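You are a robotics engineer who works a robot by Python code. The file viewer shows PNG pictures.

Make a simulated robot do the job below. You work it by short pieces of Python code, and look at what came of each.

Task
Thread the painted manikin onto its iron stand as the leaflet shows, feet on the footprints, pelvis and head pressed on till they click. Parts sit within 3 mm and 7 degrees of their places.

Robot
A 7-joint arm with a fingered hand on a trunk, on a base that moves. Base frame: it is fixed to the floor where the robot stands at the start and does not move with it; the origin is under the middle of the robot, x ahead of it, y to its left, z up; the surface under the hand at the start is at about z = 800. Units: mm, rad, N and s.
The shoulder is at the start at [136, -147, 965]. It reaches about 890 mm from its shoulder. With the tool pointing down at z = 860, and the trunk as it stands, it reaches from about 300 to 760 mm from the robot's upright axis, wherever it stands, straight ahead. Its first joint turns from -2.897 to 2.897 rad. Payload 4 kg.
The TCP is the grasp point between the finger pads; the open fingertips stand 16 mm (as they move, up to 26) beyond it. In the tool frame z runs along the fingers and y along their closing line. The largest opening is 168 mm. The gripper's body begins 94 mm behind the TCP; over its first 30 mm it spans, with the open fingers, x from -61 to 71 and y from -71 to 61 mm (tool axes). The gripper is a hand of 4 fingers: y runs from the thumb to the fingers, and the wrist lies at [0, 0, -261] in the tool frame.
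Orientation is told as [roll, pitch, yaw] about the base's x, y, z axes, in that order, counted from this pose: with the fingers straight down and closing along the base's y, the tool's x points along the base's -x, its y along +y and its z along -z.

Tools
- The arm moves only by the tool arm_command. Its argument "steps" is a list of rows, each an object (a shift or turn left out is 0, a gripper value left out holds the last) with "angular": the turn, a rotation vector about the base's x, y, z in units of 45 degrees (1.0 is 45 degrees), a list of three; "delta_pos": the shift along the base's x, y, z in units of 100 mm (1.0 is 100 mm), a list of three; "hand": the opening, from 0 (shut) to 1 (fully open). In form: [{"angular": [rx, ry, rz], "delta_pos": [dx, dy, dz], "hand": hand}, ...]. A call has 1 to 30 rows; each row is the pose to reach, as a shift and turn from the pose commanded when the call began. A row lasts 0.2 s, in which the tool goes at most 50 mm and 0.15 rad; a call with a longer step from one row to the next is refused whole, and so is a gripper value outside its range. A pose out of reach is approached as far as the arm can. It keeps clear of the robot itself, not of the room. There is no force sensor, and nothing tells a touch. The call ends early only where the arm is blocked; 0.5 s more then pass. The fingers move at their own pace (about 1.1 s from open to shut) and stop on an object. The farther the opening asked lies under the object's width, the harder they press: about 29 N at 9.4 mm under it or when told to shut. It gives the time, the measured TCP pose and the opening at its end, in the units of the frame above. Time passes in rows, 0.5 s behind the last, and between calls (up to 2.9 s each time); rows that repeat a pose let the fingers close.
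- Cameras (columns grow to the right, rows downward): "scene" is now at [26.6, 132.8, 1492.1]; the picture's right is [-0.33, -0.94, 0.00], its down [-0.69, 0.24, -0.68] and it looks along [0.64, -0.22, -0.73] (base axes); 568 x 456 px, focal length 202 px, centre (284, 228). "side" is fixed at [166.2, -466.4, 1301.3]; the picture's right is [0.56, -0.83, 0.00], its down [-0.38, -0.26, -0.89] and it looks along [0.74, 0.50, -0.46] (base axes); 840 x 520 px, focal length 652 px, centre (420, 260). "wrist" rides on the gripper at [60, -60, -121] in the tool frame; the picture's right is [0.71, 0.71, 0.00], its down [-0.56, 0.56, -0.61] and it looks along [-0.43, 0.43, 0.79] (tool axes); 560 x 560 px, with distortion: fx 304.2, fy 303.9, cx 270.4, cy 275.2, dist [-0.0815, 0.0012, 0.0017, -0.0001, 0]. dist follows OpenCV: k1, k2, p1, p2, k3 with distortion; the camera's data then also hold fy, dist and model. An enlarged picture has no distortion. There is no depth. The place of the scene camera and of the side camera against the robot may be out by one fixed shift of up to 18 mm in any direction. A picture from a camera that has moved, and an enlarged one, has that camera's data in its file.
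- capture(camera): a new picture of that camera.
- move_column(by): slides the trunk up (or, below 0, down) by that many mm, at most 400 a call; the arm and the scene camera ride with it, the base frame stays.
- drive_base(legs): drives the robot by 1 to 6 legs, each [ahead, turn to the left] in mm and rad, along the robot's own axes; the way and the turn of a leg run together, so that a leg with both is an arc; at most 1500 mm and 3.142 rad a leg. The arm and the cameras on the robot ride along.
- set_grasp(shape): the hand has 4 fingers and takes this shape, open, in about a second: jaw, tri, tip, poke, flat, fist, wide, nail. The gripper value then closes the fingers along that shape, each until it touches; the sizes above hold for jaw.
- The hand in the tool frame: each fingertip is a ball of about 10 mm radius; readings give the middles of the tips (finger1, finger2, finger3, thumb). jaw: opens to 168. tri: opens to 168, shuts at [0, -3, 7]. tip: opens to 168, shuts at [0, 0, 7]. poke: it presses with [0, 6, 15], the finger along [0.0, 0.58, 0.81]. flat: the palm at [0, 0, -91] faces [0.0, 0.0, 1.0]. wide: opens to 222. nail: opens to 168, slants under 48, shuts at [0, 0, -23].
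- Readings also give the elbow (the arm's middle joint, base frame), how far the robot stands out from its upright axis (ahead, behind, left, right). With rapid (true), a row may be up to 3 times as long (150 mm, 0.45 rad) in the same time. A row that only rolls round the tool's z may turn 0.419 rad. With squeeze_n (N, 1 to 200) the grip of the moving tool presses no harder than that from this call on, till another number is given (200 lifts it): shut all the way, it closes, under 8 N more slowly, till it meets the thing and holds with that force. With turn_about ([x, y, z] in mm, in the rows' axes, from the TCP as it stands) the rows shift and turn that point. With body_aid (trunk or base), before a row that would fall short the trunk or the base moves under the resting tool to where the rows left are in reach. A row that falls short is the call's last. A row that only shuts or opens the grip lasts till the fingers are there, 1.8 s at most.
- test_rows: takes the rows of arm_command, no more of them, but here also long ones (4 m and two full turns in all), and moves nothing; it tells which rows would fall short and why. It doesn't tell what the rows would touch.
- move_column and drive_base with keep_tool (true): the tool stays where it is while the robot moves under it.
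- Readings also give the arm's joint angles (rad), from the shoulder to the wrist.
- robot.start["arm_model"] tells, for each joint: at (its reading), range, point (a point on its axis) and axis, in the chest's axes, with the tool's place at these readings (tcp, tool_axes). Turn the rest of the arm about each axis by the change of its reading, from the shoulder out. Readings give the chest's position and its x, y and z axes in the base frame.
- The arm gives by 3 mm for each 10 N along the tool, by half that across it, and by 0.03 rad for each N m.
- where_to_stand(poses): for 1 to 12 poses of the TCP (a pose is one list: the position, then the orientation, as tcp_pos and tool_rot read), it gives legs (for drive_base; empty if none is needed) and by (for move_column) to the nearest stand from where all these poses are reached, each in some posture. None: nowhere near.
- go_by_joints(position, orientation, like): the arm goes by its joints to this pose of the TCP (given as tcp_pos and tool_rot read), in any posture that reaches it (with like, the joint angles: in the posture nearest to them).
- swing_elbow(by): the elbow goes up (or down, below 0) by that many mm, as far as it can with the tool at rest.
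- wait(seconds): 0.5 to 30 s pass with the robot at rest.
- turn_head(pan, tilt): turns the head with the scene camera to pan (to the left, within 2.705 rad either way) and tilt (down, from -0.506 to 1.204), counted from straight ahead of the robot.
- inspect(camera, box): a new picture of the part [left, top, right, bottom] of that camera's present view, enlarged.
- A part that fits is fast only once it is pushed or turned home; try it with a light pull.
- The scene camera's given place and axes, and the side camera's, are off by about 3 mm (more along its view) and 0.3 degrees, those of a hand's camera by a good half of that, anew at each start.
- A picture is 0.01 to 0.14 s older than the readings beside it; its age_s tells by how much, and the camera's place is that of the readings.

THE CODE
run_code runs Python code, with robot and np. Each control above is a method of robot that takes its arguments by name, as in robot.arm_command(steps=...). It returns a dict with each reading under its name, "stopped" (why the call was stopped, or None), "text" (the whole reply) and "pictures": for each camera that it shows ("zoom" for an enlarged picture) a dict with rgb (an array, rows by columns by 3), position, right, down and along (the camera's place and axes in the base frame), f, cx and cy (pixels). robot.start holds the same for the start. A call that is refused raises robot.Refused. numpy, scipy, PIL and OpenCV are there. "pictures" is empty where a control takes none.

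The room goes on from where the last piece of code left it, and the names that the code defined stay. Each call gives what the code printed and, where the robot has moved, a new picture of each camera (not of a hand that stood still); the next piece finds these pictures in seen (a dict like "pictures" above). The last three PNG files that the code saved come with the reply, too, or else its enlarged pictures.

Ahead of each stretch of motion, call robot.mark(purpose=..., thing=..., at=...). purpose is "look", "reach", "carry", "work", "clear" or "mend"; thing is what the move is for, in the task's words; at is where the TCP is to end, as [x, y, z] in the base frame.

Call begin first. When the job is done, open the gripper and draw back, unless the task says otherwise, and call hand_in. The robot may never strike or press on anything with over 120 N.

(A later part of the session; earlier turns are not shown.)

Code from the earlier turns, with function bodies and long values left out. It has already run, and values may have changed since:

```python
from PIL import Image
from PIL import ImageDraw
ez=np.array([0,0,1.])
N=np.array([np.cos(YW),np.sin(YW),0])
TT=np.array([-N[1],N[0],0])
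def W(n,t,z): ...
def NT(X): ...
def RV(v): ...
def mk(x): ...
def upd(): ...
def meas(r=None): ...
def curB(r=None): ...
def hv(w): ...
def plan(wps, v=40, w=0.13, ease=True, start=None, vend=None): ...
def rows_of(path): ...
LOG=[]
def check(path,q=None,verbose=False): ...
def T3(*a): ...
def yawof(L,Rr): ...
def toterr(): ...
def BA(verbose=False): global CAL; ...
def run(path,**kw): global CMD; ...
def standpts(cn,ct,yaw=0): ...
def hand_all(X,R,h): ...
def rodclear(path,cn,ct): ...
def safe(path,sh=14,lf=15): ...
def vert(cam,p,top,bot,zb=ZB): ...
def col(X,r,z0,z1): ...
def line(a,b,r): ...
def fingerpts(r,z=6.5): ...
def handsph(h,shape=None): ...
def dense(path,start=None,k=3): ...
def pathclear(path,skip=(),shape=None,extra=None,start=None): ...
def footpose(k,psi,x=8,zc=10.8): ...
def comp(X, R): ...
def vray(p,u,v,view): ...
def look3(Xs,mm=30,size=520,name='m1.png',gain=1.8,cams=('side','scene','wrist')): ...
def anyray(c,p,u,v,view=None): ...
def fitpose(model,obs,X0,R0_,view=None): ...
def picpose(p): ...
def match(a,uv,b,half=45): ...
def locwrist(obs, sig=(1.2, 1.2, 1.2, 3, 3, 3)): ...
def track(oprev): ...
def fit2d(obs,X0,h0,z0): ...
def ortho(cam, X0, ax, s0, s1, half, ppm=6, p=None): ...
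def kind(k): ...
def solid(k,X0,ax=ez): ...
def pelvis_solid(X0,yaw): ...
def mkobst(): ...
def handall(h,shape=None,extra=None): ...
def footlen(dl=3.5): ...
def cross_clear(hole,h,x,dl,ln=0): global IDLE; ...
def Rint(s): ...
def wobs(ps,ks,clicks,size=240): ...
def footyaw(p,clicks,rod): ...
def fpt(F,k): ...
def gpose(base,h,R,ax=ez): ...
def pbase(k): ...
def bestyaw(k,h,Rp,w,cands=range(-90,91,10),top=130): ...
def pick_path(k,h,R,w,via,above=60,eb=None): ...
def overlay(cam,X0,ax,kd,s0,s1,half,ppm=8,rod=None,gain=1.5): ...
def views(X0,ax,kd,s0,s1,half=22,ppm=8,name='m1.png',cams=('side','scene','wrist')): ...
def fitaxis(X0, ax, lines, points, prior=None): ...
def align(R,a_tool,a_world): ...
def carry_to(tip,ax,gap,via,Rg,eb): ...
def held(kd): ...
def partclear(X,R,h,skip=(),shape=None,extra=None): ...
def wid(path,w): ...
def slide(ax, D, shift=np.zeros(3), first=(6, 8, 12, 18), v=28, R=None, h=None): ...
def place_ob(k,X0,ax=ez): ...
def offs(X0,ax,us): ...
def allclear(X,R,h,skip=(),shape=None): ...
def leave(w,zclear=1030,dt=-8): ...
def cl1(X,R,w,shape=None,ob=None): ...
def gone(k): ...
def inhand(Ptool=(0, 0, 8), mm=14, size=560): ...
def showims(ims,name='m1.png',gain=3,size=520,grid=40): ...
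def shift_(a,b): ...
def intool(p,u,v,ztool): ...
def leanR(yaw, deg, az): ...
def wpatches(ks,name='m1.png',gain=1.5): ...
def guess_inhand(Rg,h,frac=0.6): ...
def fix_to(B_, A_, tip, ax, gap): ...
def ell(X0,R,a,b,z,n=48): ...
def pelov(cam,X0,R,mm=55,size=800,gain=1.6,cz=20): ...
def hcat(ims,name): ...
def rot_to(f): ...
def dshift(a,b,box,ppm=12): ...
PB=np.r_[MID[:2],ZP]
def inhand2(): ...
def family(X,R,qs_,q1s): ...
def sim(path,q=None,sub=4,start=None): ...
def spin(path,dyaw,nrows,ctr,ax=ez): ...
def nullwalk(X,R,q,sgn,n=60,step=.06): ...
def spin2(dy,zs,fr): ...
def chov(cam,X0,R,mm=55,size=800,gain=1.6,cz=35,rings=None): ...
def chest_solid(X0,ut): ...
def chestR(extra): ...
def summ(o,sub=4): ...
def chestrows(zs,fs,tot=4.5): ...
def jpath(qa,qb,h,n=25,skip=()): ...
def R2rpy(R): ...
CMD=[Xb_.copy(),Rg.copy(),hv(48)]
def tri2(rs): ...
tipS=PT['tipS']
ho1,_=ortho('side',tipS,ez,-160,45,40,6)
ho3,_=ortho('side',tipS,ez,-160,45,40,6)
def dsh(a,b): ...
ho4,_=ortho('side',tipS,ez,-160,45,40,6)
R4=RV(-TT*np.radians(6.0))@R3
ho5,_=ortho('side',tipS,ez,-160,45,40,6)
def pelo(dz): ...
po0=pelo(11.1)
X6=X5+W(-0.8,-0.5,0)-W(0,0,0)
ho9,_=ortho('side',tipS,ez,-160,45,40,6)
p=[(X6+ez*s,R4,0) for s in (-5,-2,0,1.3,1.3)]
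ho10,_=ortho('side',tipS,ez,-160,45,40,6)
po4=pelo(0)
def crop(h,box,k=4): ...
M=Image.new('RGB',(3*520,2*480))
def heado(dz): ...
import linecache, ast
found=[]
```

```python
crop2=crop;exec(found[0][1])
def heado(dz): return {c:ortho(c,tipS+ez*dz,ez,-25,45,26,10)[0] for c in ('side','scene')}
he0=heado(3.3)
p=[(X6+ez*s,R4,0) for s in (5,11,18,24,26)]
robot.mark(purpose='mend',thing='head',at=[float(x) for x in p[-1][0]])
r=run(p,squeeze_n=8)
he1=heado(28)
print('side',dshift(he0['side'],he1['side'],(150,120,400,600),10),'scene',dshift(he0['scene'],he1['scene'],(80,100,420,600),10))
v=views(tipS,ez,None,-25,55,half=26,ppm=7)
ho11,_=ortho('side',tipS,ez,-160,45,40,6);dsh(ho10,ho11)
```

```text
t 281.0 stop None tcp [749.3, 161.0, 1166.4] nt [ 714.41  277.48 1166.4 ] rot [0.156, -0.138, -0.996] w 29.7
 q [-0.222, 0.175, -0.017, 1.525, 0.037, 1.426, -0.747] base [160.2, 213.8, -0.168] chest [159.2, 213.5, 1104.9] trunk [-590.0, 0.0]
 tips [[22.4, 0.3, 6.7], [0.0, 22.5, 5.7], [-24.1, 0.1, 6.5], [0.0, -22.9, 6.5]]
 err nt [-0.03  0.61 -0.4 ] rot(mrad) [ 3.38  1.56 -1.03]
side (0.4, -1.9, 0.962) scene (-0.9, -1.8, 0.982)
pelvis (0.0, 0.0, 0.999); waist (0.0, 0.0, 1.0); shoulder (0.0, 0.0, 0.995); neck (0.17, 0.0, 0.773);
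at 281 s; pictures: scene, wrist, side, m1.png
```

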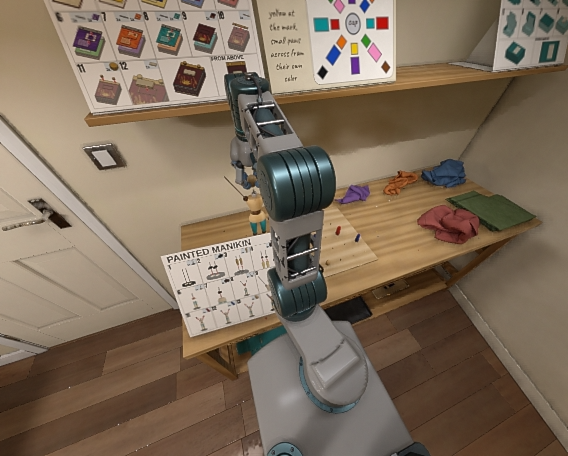

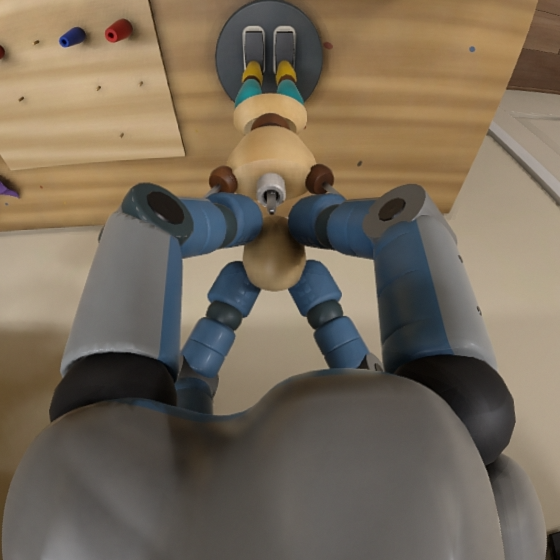

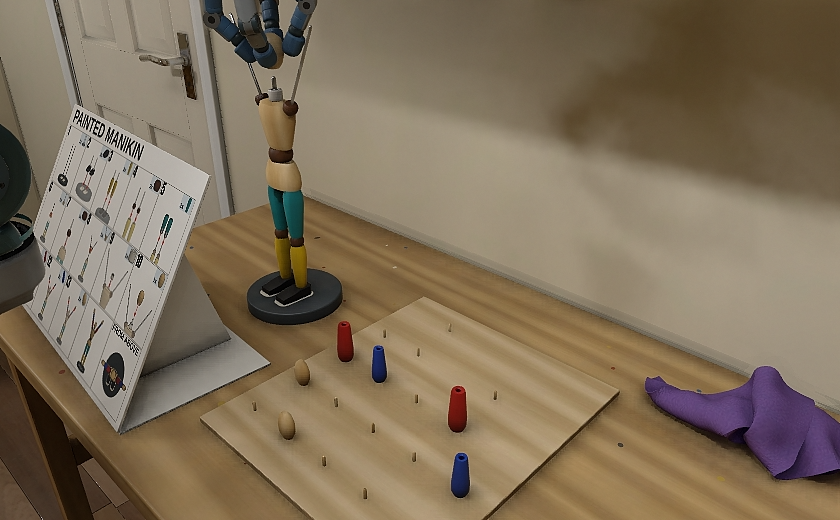

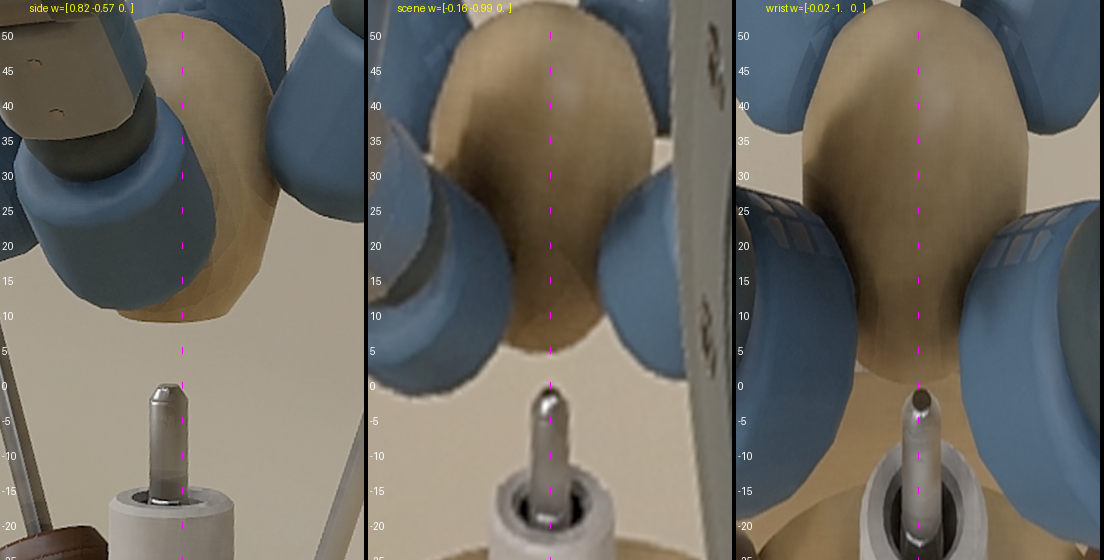

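```python
X7=X6+W(-0.7,0.2,0)-W(0,0,0)
p=[(X7+ez*s,R4,0) for s in (22,17,13,8,3,0)]+[(X7+ez*s+N*0.1*(-1.5-s),R4,0) for s in (-2.5,-5,-7.3,-7.3)]
robot.mark(purpose='work',thing='head',at=[float(x) for x in p[-1][0]])
r=run(p,squeeze_n=15)
ho12,_=ortho('side',tipS,ez,-160,45,40,6);dsh(ho10,ho12)
print('head',dshift(ho9,ho12,(215,100,290,190),6),'fingers',dshift(ho9,ho12,(20,20,190,180),6))
v=views(tipS,ez,None,-35,45,half=26,ppm=7)
```

```text
t 283.5 stop None tcp [747.9, 160.9, 1138.6] nt [ 713.04  277.16 1138.6 ] rot [0.159, -0.141, -0.995] w 30.2
 q [-0.218, 0.176, -0.042, 1.651, 0.019, 1.321, -0.735] base [160.2, 213.8, -0.168] chest [158.8, 213.0, 1104.9] trunk [-590.0, 0.0]
 tips [[22.4, 0.3, 6.7], [0.0, 22.5, 5.7], [-23.2, 0.6, 5.3], [0.6, -21.9, 6.2]]
 err nt [-1.28  0.09  5.1 ] rot(mrad) [ 3.15 -2.65  0.39]
pelvis (-0.17, -0.67, 0.991); waist (-0.17, -0.67, 0.995); shoulder (-0.5, -0.67, 0.994); neck (-0.67, -0.83, 0.912); 
head (-0.67, -0.83, 0.991) fingers (-0.5, -0.33, 0.994)
at 284 s; pictures: scene, wrist, side, m1.png
```

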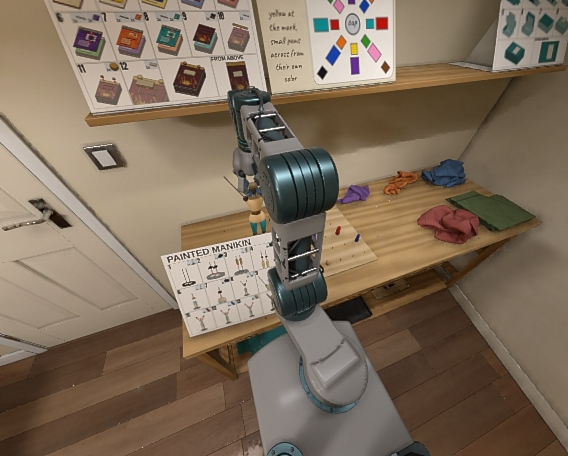

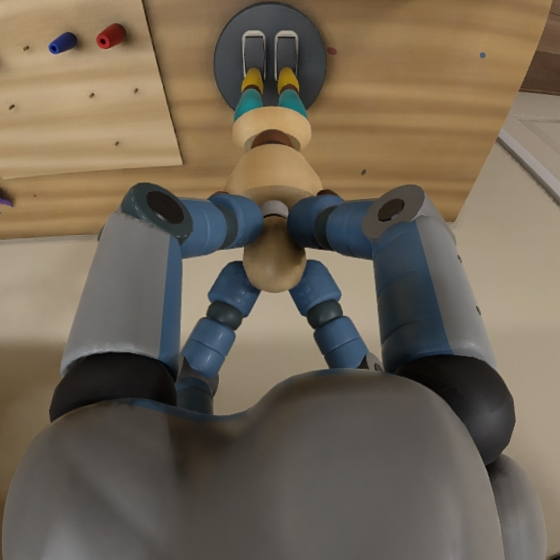

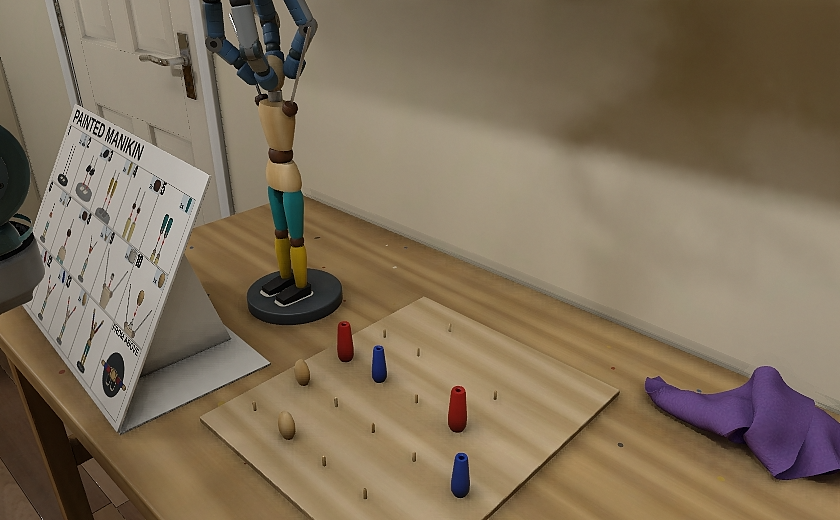

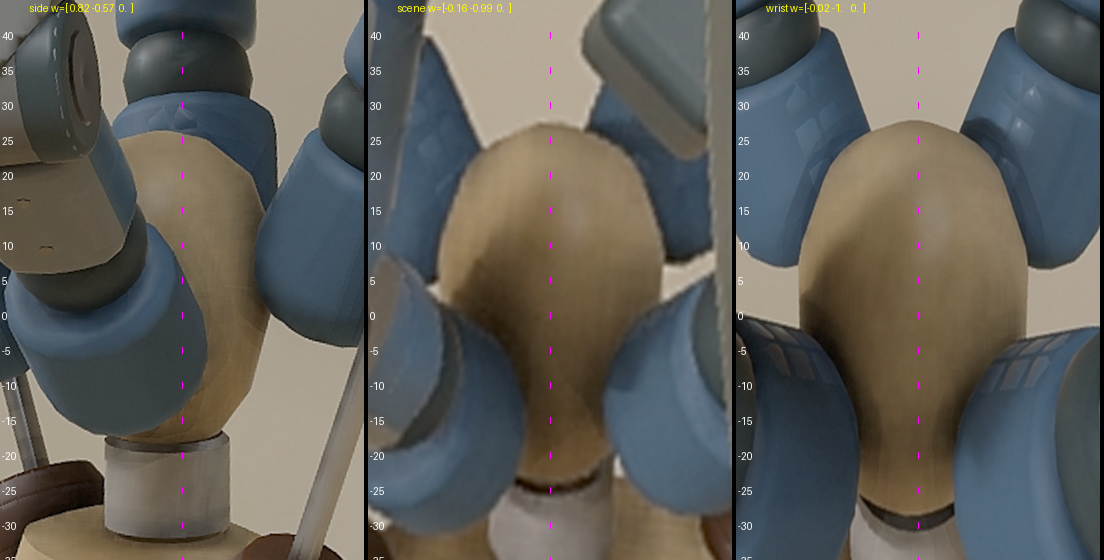

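```python
def bodyo(dz=0): return {c:ortho(c,PB+ez*dz,ez,-15,175,50,8)[0] for c in ('side','scene')}
bo_d=bodyo(0)
X8=X7+N*0.3
p=[(X8+ez*s,R4,0) for s in (-4,-1,2,6,10)]
robot.mark(purpose='mend',thing='pelvis',at=[float(x) for x in X8+ez*28])
r=run(p,squeeze_n=9)
ho13,_=ortho('side',tipS,ez,-160,45,40,6);dsh(ho10,ho13)
v=views(tipS,ez,None,-25,55,half=26,ppm=7)
```

```text
t 285.4 stop None tcp [747.7, 159.4, 1150.1] nt [ 713.08  275.65 1150.1 ] rot [0.153, -0.136, -0.994] w 29.3
 q [-0.218, 0.173, -0.033, 1.599, 0.024, 1.37, -0.738] base [160.2, 213.8, -0.168] chest [160.0, 212.2, 1104.8] trunk [-590.0, 0.0]
 tips [[22.4, 0.3, 6.7], [-0.4, 23.6, 7.1], [-23.8, 0.3, 5.8], [0.3, -22.7, 6.0]]
 err nt [-0.96 -1.42 -0.7 ] rot(mrad) [2.87 5.11 0.55]
pelvis (-0.17, 10.17, 0.991); waist (-0.33, 10.17, 0.995); shoulder (-0.67, 10.17, 0.994); neck (-0.67, 9.83, 0.922);
at 285 s; pictures: scene, wrist, side, m1.png
```

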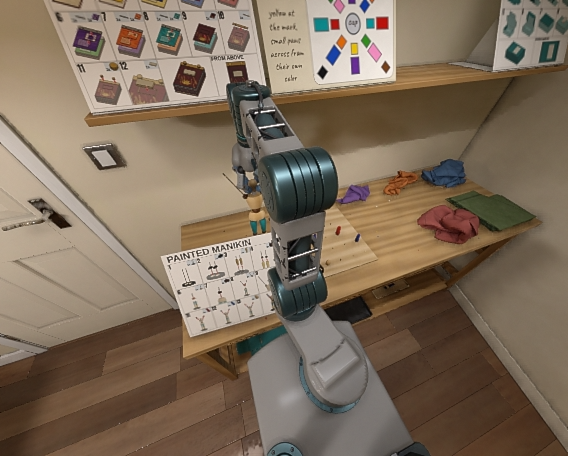

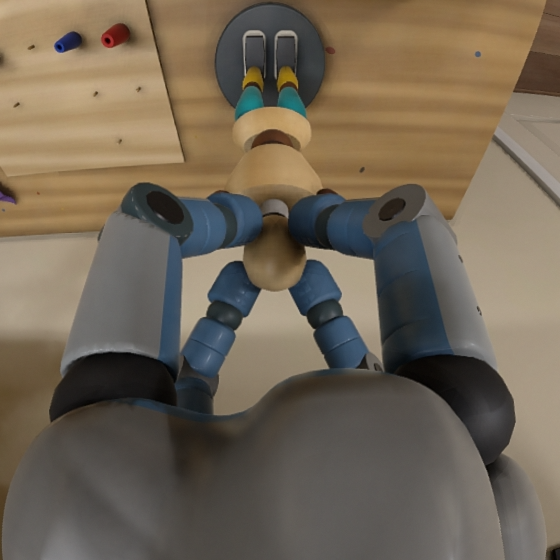

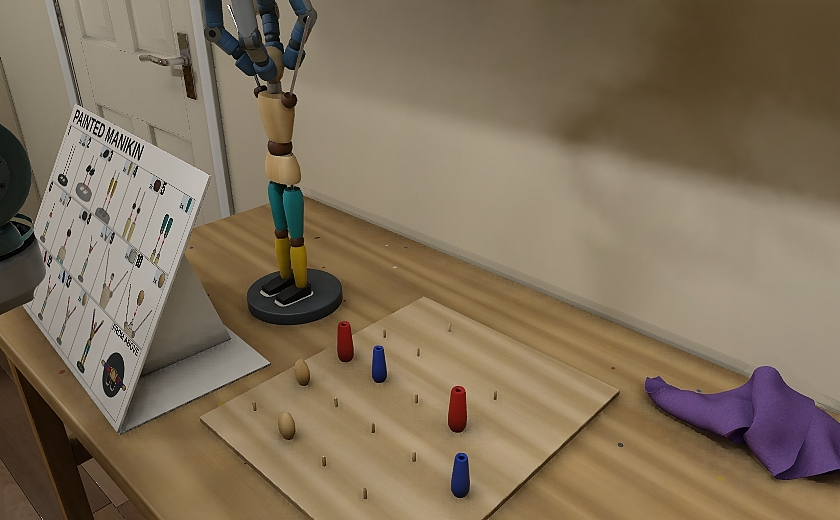

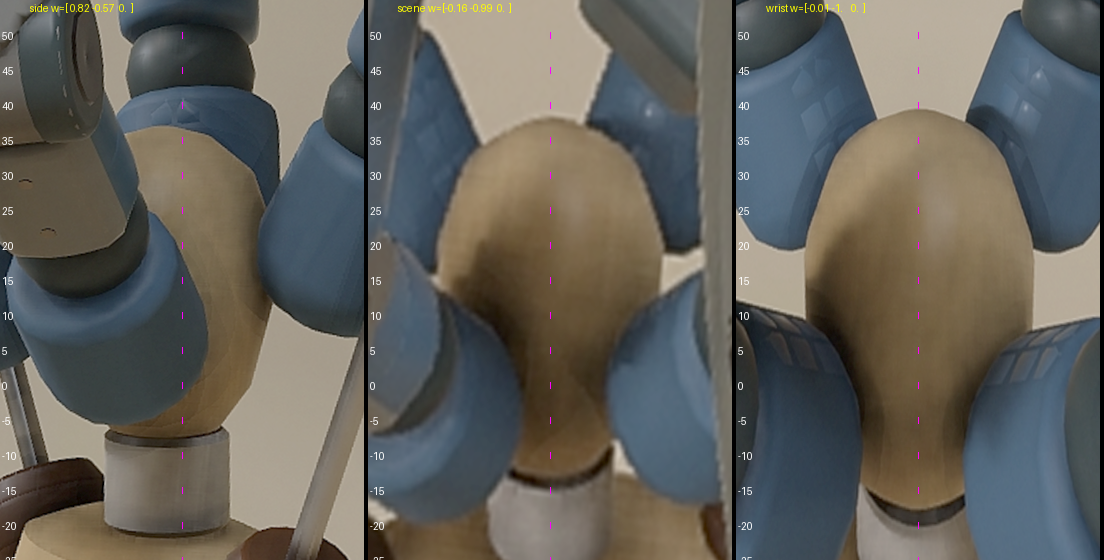

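```python
X9=X8+N*0.7
p=[(X9+ez*s,R4,0) for s in (14,19,24,28,29)]
r=run(p)
ho14,_=ortho('side',tipS,ez,-160,45,40,6);dsh(ho10,ho14)
po5=pelo(29.5)
print('side',dshift(po0['side'],po5['side'],(140,120,660,520),10),'scene',dshift(po0['scene'],po5['scene'],(50,100,750,400),10))
print('vs nominal side',dshift(po4['side'],po5['side'],(140,120,660,520),10),'scene',dshift(po4['scene'],po5['scene'],(50,100,750,400),10))
v=views(PB,ez,None,-5,75,half=36,ppm=6,name='m2.png')
```

```text
t 286.9 stop None tcp [750.7, 161.0, 1169.5] nt [ 715.79  277.7  1169.5 ] rot [0.155, -0.138, -0.994] w 29.1
 q [-0.222, 0.173, -0.014, 1.51, 0.042, 1.438, -0.752] base [160.2, 213.8, -0.168] chest [160.0, 212.3, 1104.8] trunk [-590.0, 0.0]
 tips [[22.4, 0.3, 6.7], [-0.4, 23.6, 7.1], [-22.5, 0.3, 5.6], [0.3, -22.7, 6.0]]
 err nt [ 1.05  0.63 -0.3 ] rot(mrad) [2.72 2.3  0.83]
pelvis (3.83, 31.0, 0.985); waist (3.17, 30.67, 0.986); shoulder (1.67, 30.67, 0.984); neck (1.33, 30.0, 0.919); 
side (3.3, 1.8, 0.986) scene (-1.4, 4.5, 0.862)
vs nominal side (3.3, 1.3, 0.989) scene (-1.8, 4.1, 0.882)
at 287 s; pictures: scene, wrist, side, m2.png
```

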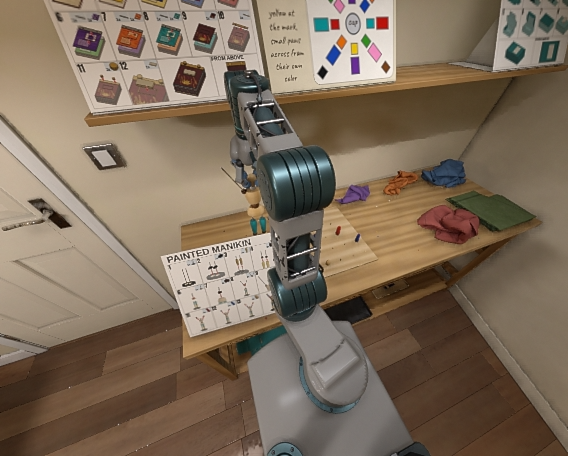

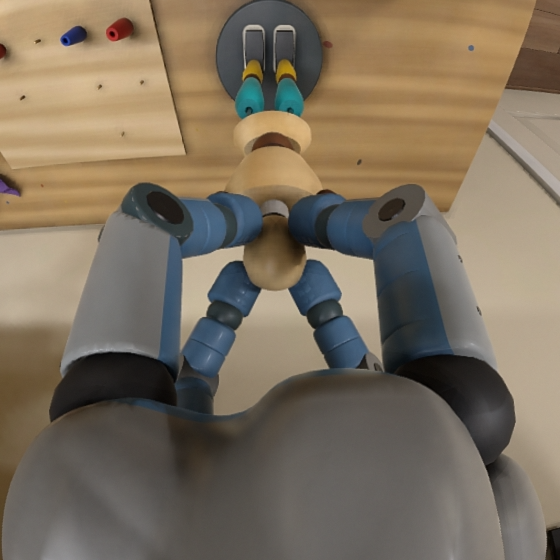

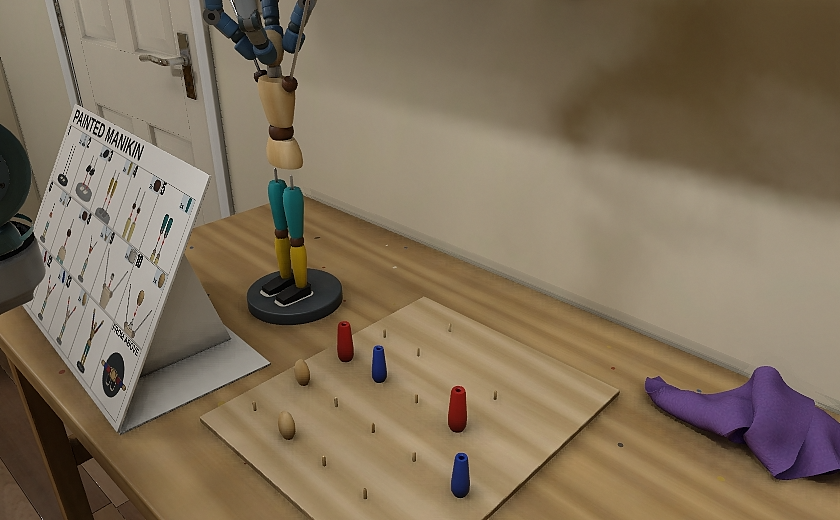

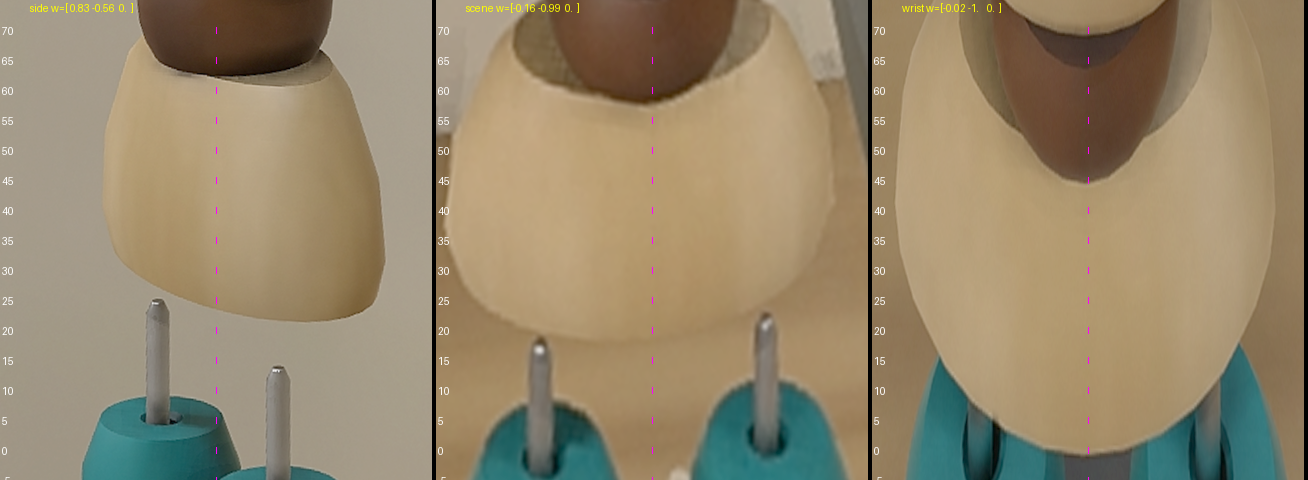

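```python
def turn_head_c(X,R,rv,sh=np.zeros(3)):
    C=X+R[:,2]*9;Rn=RV(rv)@R;return C+sh-Rn[:,2]*9,Rn
Xa_,R5=turn_head_c(CMD[0],CMD[1],TT*np.radians(1.7),W(-1.0,-0.4,0)-W(0,0,0))
Xm_,Rm=turn_head_c(CMD[0],CMD[1],TT*np.radians(0.9),W(-0.5,-0.2,0)-W(0,0,0))
p=[(Xm_-ez*2,Rm,0),(Xa_-ez*5,R5,0),(Xa_-ez*7,R5,0)];print(summ(sim(p)))
robot.mark(purpose='mend',thing='pelvis',at=[float(x) for x in Xa_-ez*30])
r=run(p)
def look_body(dz,name='m2.png'):
    h_,_=ortho('side',tipS,ez,-160,45,40,6);dsh(ho10,h_)
    po=pelo(dz);print('pelvis vs nominal side',dshift(po4['side'],po['side'],(140,120,660,520),10),'scene',dshift(po4['scene'],po['scene'],(50,100,750,400),10))
    views(PB,ez,None,dz-30,dz+50,half=36,ppm=6,name=name);return h_
ho15=look_body(23.5)
```

```text
shelf 42 hand err 0.1 maxstep 0.01 q5 [0.04 0.06] q6max 1.46 qend [-0.23  0.18  0.    1.51  0.05  1.45 -0.76]
t 288.2 stop None tcp [749.3, 160.4, 1163.5] nt [ 714.5   276.89 1163.5 ] rot [0.13, -0.126, -0.991] w 28.9
 q [-0.239, 0.194, 0.007, 1.504, 0.073, 1.449, -0.785] base [160.2, 213.8, -0.168] chest [160.1, 212.2, 1104.8] trunk [-590.0, 0.0]
 tips [[22.4, 0.3, 6.7], [-0.4, 23.6, 7.1], [-22.5, 0.3, 5.6], [0.3, -22.7, 6.0]]
 err nt [0.5  0.22 0.65] rot(mrad) [-5.04 -0.96  0.57]
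pelvis (0.17, 23.0, 0.989); waist (0.17, 22.67, 0.991); shoulder (0.0, 23.0, 0.989); neck (-0.17, 22.5, 0.934); 
pelvis vs nominal side (0.1, -0.7, 0.996) scene (-0.3, -0.7, 0.871)
at 288 s; pictures: scene, wrist, side, m2.png
```

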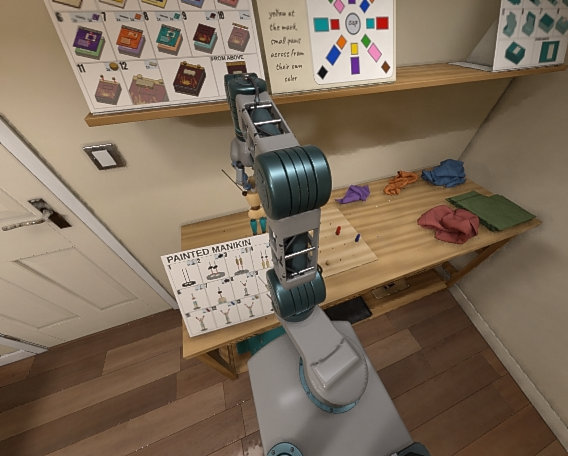

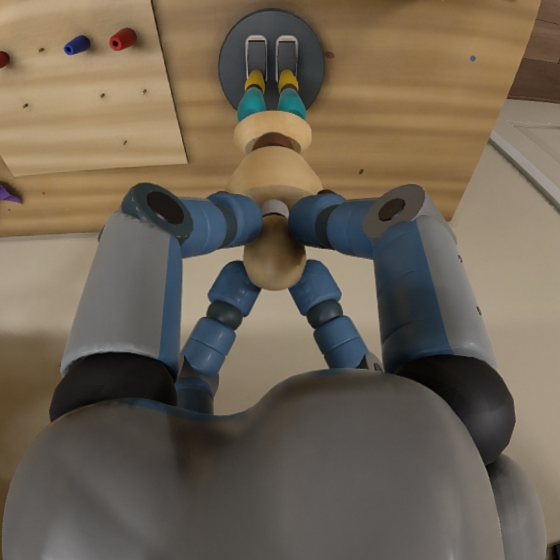

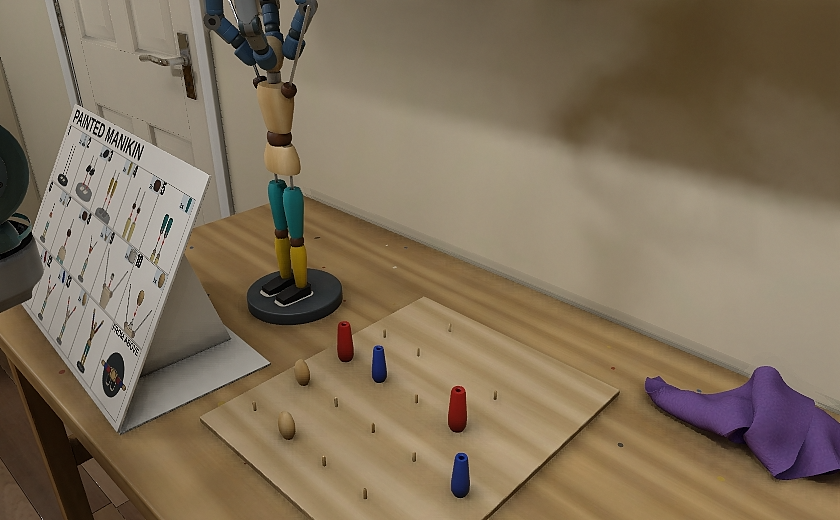

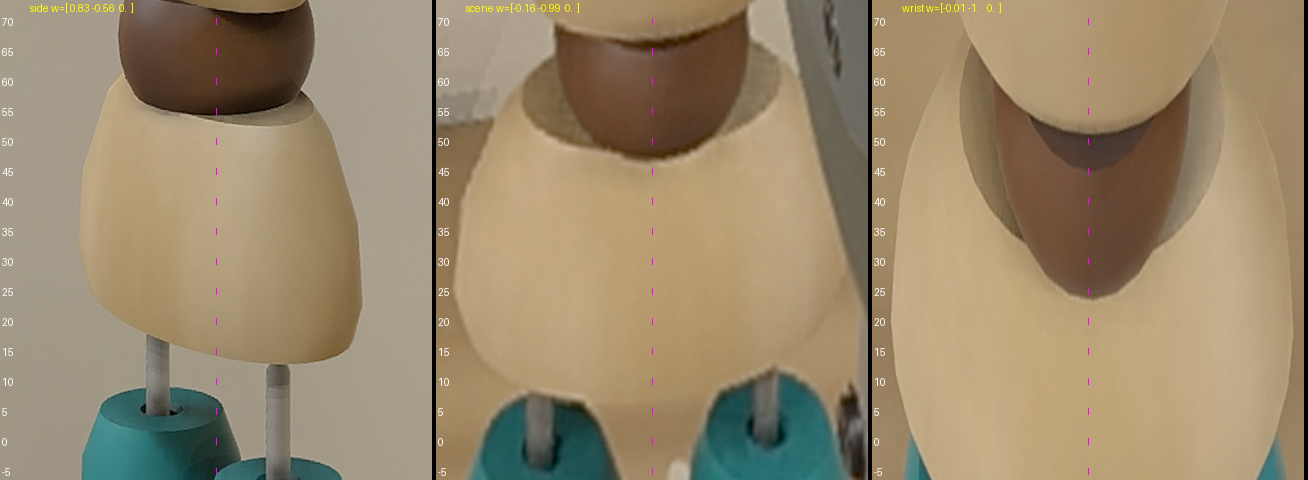

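```python
XS=CMD[0]-ez*22.9   # command for the clicked height
p=[(XS+ez*s,R5,0) for s in (19.5,16,11,6,3)]
r=run(p)
ho16=look_body(3.0)
def headlat(name='m1.png',dz=0): return views(tipS+ez*dz,ez,None,-35,45,half=26,ppm=7,name=name)
v=headlat(dz=3)
```

```text
t 289.6 stop None tcp [748.2, 160.5, 1146.0] nt [ 713.4   276.81 1146.  ] rot [0.132, -0.125, -0.991] w 30.6
 q [-0.232, 0.187, -0.007, 1.581, 0.047, 1.386, -0.761] base [160.2, 213.8, -0.168] chest [159.9, 212.4, 1104.4] trunk [-590.0, 0.0]
 tips [[20.8, 0.3, 4.6], [-0.1, 20.4, 4.9], [-20.7, 0.3, 5.9], [-0.4, -20.4, 4.9]]
 err nt [-0.6   0.15  3.05] rot(mrad) [-2.96 -1.75  0.82]
pelvis (1.33, 19.83, 0.979); waist (0.33, 19.67, 0.98); shoulder (-1.67, 20.0, 0.975); neck (-2.17, 19.5, 0.758); 
pelvis vs nominal side (2.2, 12.0, 0.688) scene (-1.9, 10.0, 0.668)
at 290 s; pictures: scene, wrist, side, m2.png, m1.png
```

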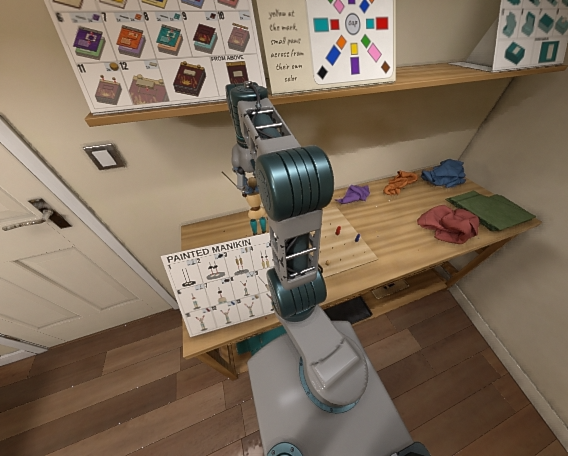

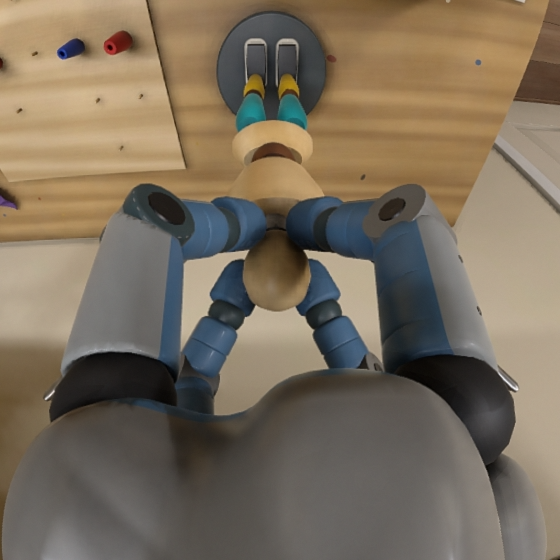

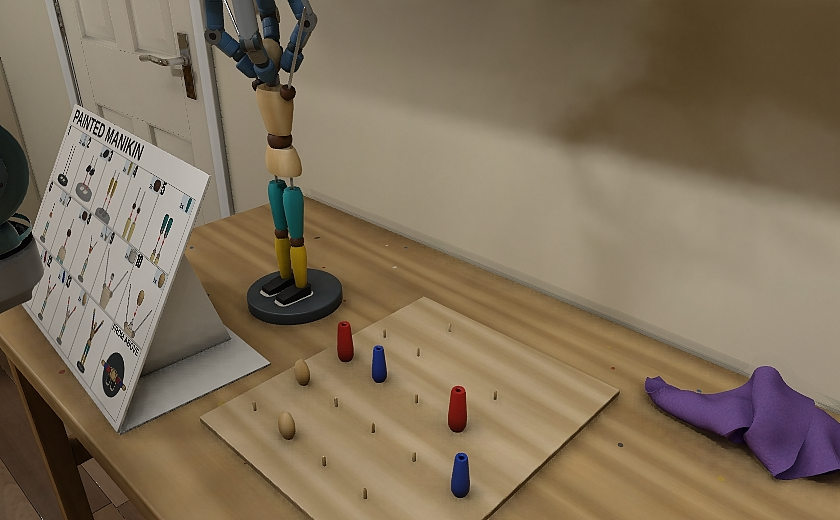

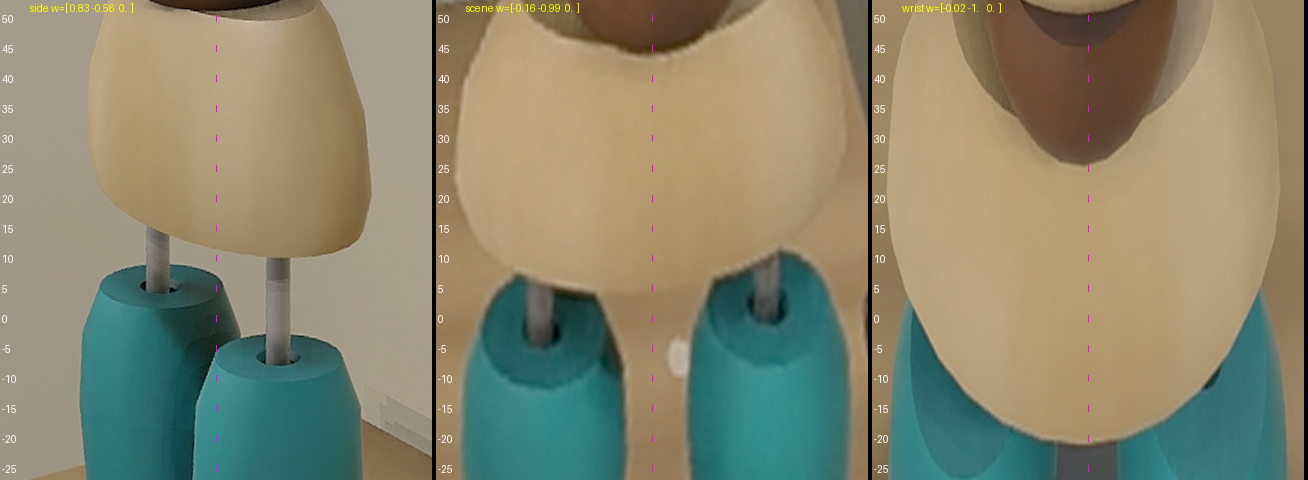

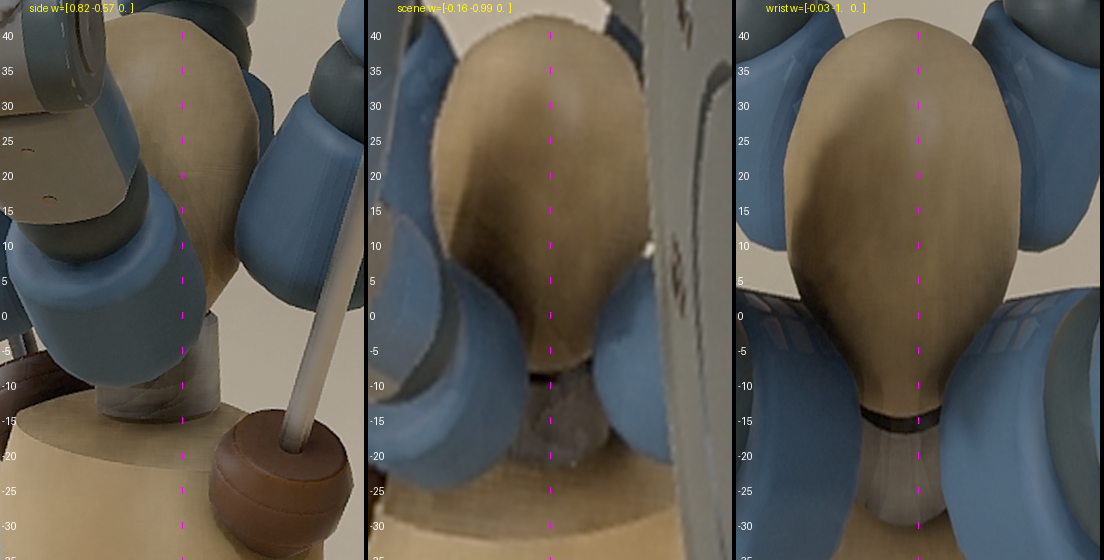

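```python
zs=robot.inspect(camera='scene',box=[210,150,300,240])['pictures']['zoom'];Image.fromarray(np.clip(zs['rgb']*1.4,0,255).astype(np.uint8)).save('m1.png')
zd=robot.inspect(camera='side',box=[200,0,360,200])['pictures']['zoom'];Image.fromarray(np.clip(zd['rgb']*1.5,0,255).astype(np.uint8)).save('m2.png')
zw=robot.inspect(camera='wrist',box=[190,60,360,230])['pictures']['zoom'];Image.fromarray(np.clip(zw['rgb']*1.2,0,255).astype(np.uint8)).save('m3.png')
```

```text
at 290 s; pictures: m1.png, m2.png, m3.png
```

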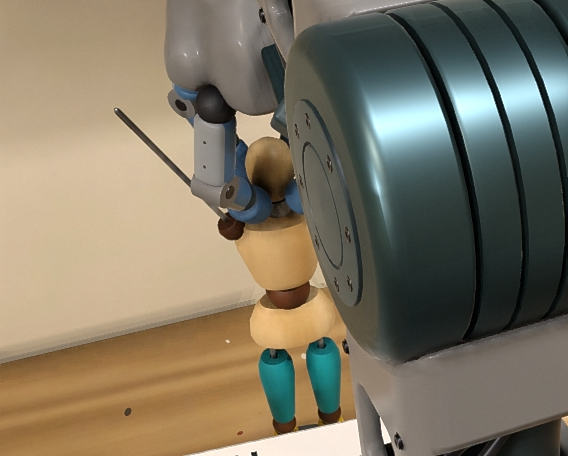

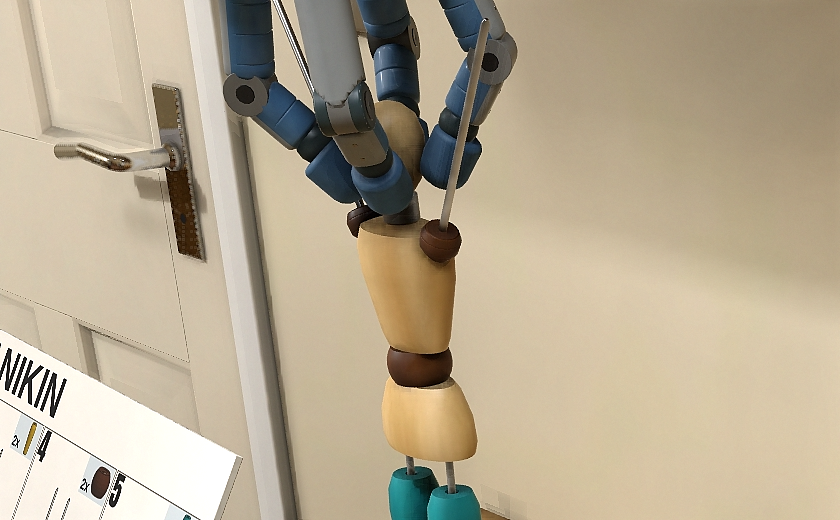

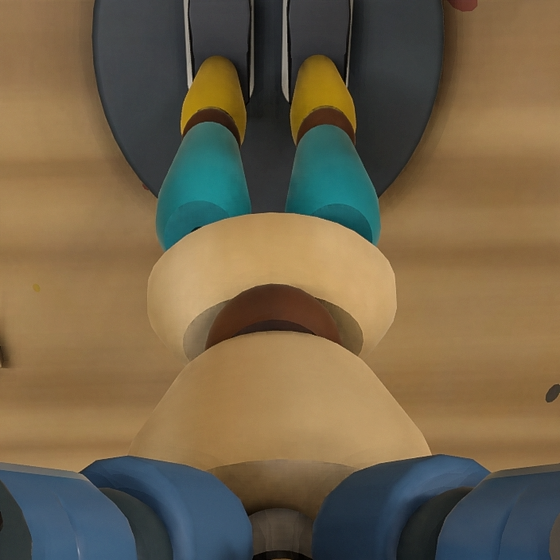

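```python
def bodypose(dz):
    # lateral offsets (n,t) of pelvis bottom and head centre against the clicked pose
    h_,_=ortho('side',tipS+ez*dz,ez,-160,45,40,6)
    S=[dshift(ho10,h_,b,6) for b in ((80,1060,380,1170),(80,960,380,1100),(120,800,350,960),(270,440,400,590))];zz=np.array([5,22,45,108.])
    cs=np.polyfit(zz,[s[0] for s in S],1)
    po=pelo(dz);sc=dshift(po4['scene'],po['scene'],(50,100,750,400),10)
    o=dict(side=S,scene=sc,bottom_w=round(cs[1],2),head_w=round(np.polyval(cs,152),2));print(o);return o
bodypose(19.8)
Xl=CMD[0]+ez*6.5
robot.mark(purpose='mend',thing='pelvis',at=[float(x) for x in XS])
r=run([(CMD[0]+ez*3,R5,0),(Xl,R5,0)])
o=bodypose(22.5)
v=views(PB,ez,None,-8,72,half=36,ppm=6,name='m2.png');v=headlat(dz=22.5)
```

```text
{'side': [(1.67, 1.83, 0.869), (1.33, 0.0, 0.977), (0.33, -0.17, 0.98), (-1.67, 0.17, 0.974)], 'scene': (-0.5, 0.1, 0.919), 'bottom_w': np.float64(1.91), 'head_w': np.float64(-3.14)}
t 290.5 stop None tcp [748.1, 159.9, 1149.7] nt [ 713.39  276.21 1149.7 ] rot [0.131, -0.123, -0.991] w 30.7
 q [-0.232, 0.185, -0.003, 1.566, 0.051, 1.4, -0.764] base [160.2, 213.8, -0.168] chest [159.7, 212.8, 1105.0] trunk [-590.0, 0.0]
 tips [[20.8, 0.3, 4.6], [-0.1, 20.4, 4.9], [-20.7, 0.3, 5.9], [-0.1, -20.9, 5.5]]
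 err nt [-0.61 -0.46  0.25] rot(mrad) [-2.15  0.33  0.7 ]
{'side': [(4.33, 2.0, 0.856), (3.83, 0.17, 0.973), (2.67, 0.0, 0.973), (-0.17, 0.17, 0.972)], 'scene': (-0.4, 2.1, 0.887), 'bottom_w': np.float64(4.67), 'head_w': np.float64(-2.11)}
at 291 s; pictures: scene, wrist, side, m2.png, m1.png
```

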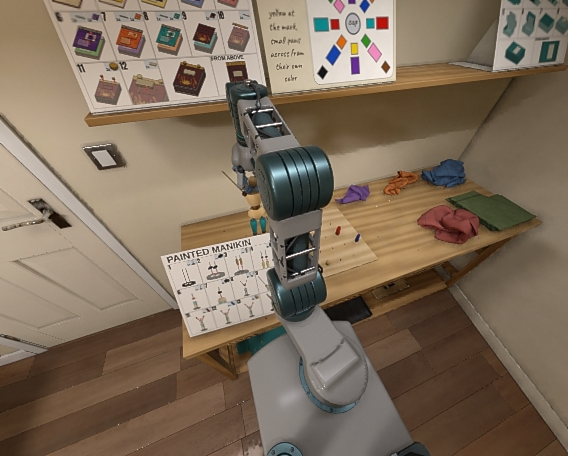

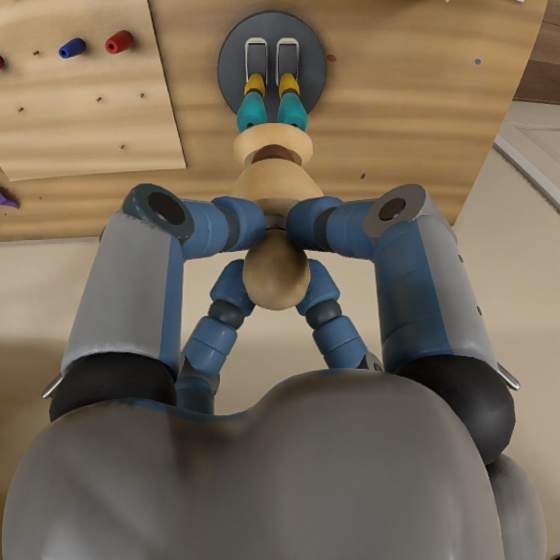

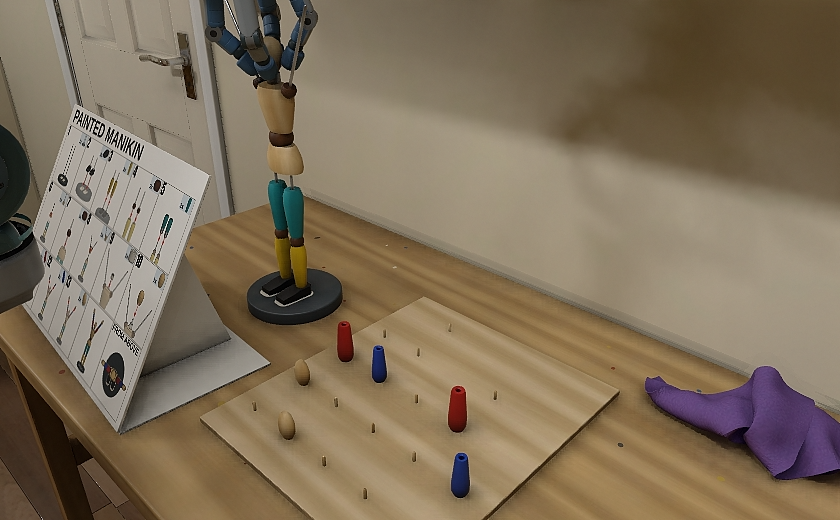

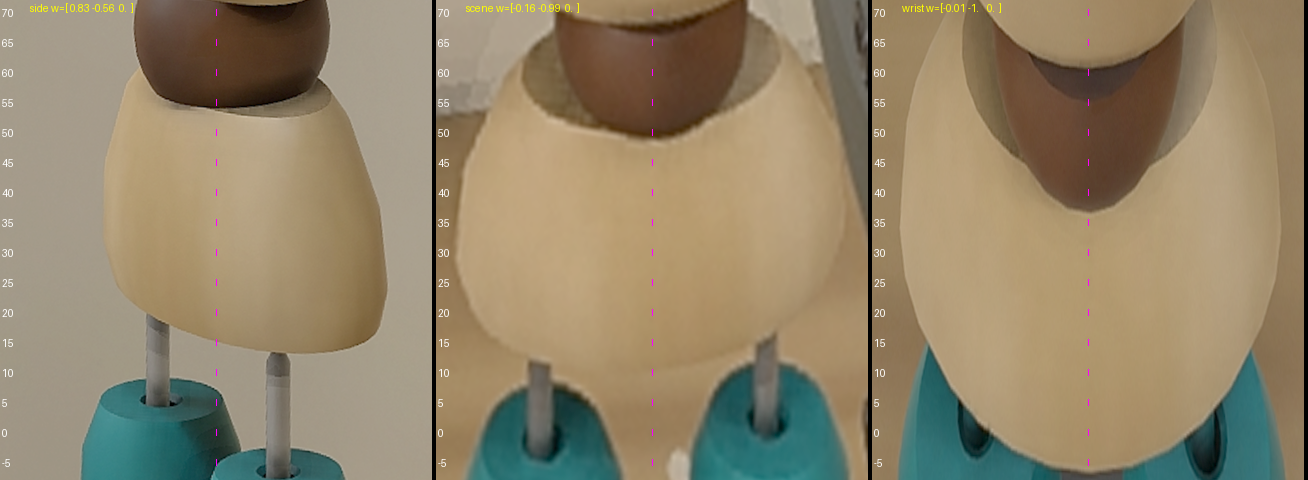

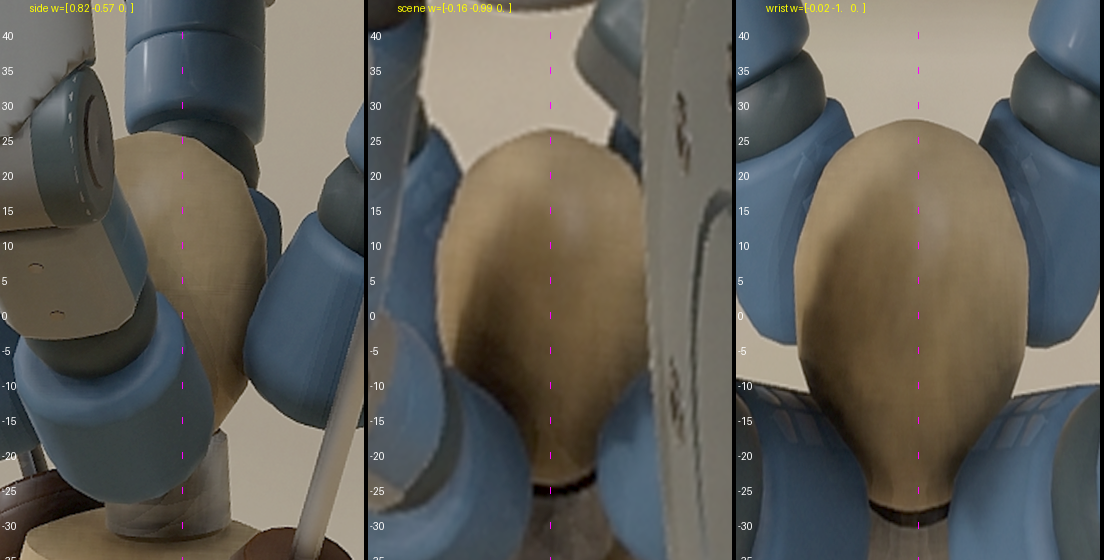

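```python
def bodyfix(bn,bt,hn,ht,dz,down=0,fr=1.0):
    Bo=PB+ez*dz+N*bn+TT*bt;Ho=PB+ez*(dz+152)+N*hn+TT*ht;a=(Ho-Bo)/np.linalg.norm(Ho-Bo)
    rv=np.cross(a,ez)*fr;Rr=RV(rv);Bt=Bo+(PB+ez*dz-Bo)*fr
    return Bt+Rr@(CMD[0]-Bo)-ez*down*fr,Rr@CMD[1],0
p=[bodyfix(5.3,-0.45,-2.3,0.4,22.6,0.6,f_) for f_ in (0.5,0.9,1.0)]
print(NT(p[-1][0]),NT(p[-1][1][:,2]),summ(sim(p)))
r=run(p)
o=bodypose(22)
v=views(PB,ez,None,-8,72,half=36,ppm=6,name='m2.png')
```

```text
[ 715.97  276.3  1149.04] [ 0.13  0.01 -0.99] shelf 34 brk err 0.1 maxstep 0.04 q5 [-0.02 0.05] q6max 1.46 qend [-0.2   0.16  0.05  1.5  -0.02  1.46 -0.7 ]
t 291.7 stop None tcp [749.5, 158.4, 1149.4] nt [ 715.01  274.95 1149.4 ] rot [0.096, -0.085, -0.987] w 29.6
 q [-0.201, 0.162, 0.054, 1.492, -0.014, 1.468, -0.707] base [160.2, 213.8, -0.168] chest [159.7, 213.0, 1105.0] trunk [-590.0, 0.0]
 tips [[21.5, 0.2, 5.9], [-0.1, 20.4, 4.9], [-20.7, 0.3, 5.9], [-0.1, -20.9, 5.5]]
 err nt [-0.96 -1.36  0.36] rot(mrad) [-3.14  1.72  1.2 ]
{'side': [(3.67, 1.67, 0.861), (3.33, 0.17, 0.982), (2.5, -0.17, 0.982), (0.83, 0.5, 0.978)], 'scene': (0.9, 1.8, 0.921), 'bottom_w': np.float64(3.85), 'head_w': np.float64(-0.42)}
at 292 s; pictures: scene, wrist, side, m2.png
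```

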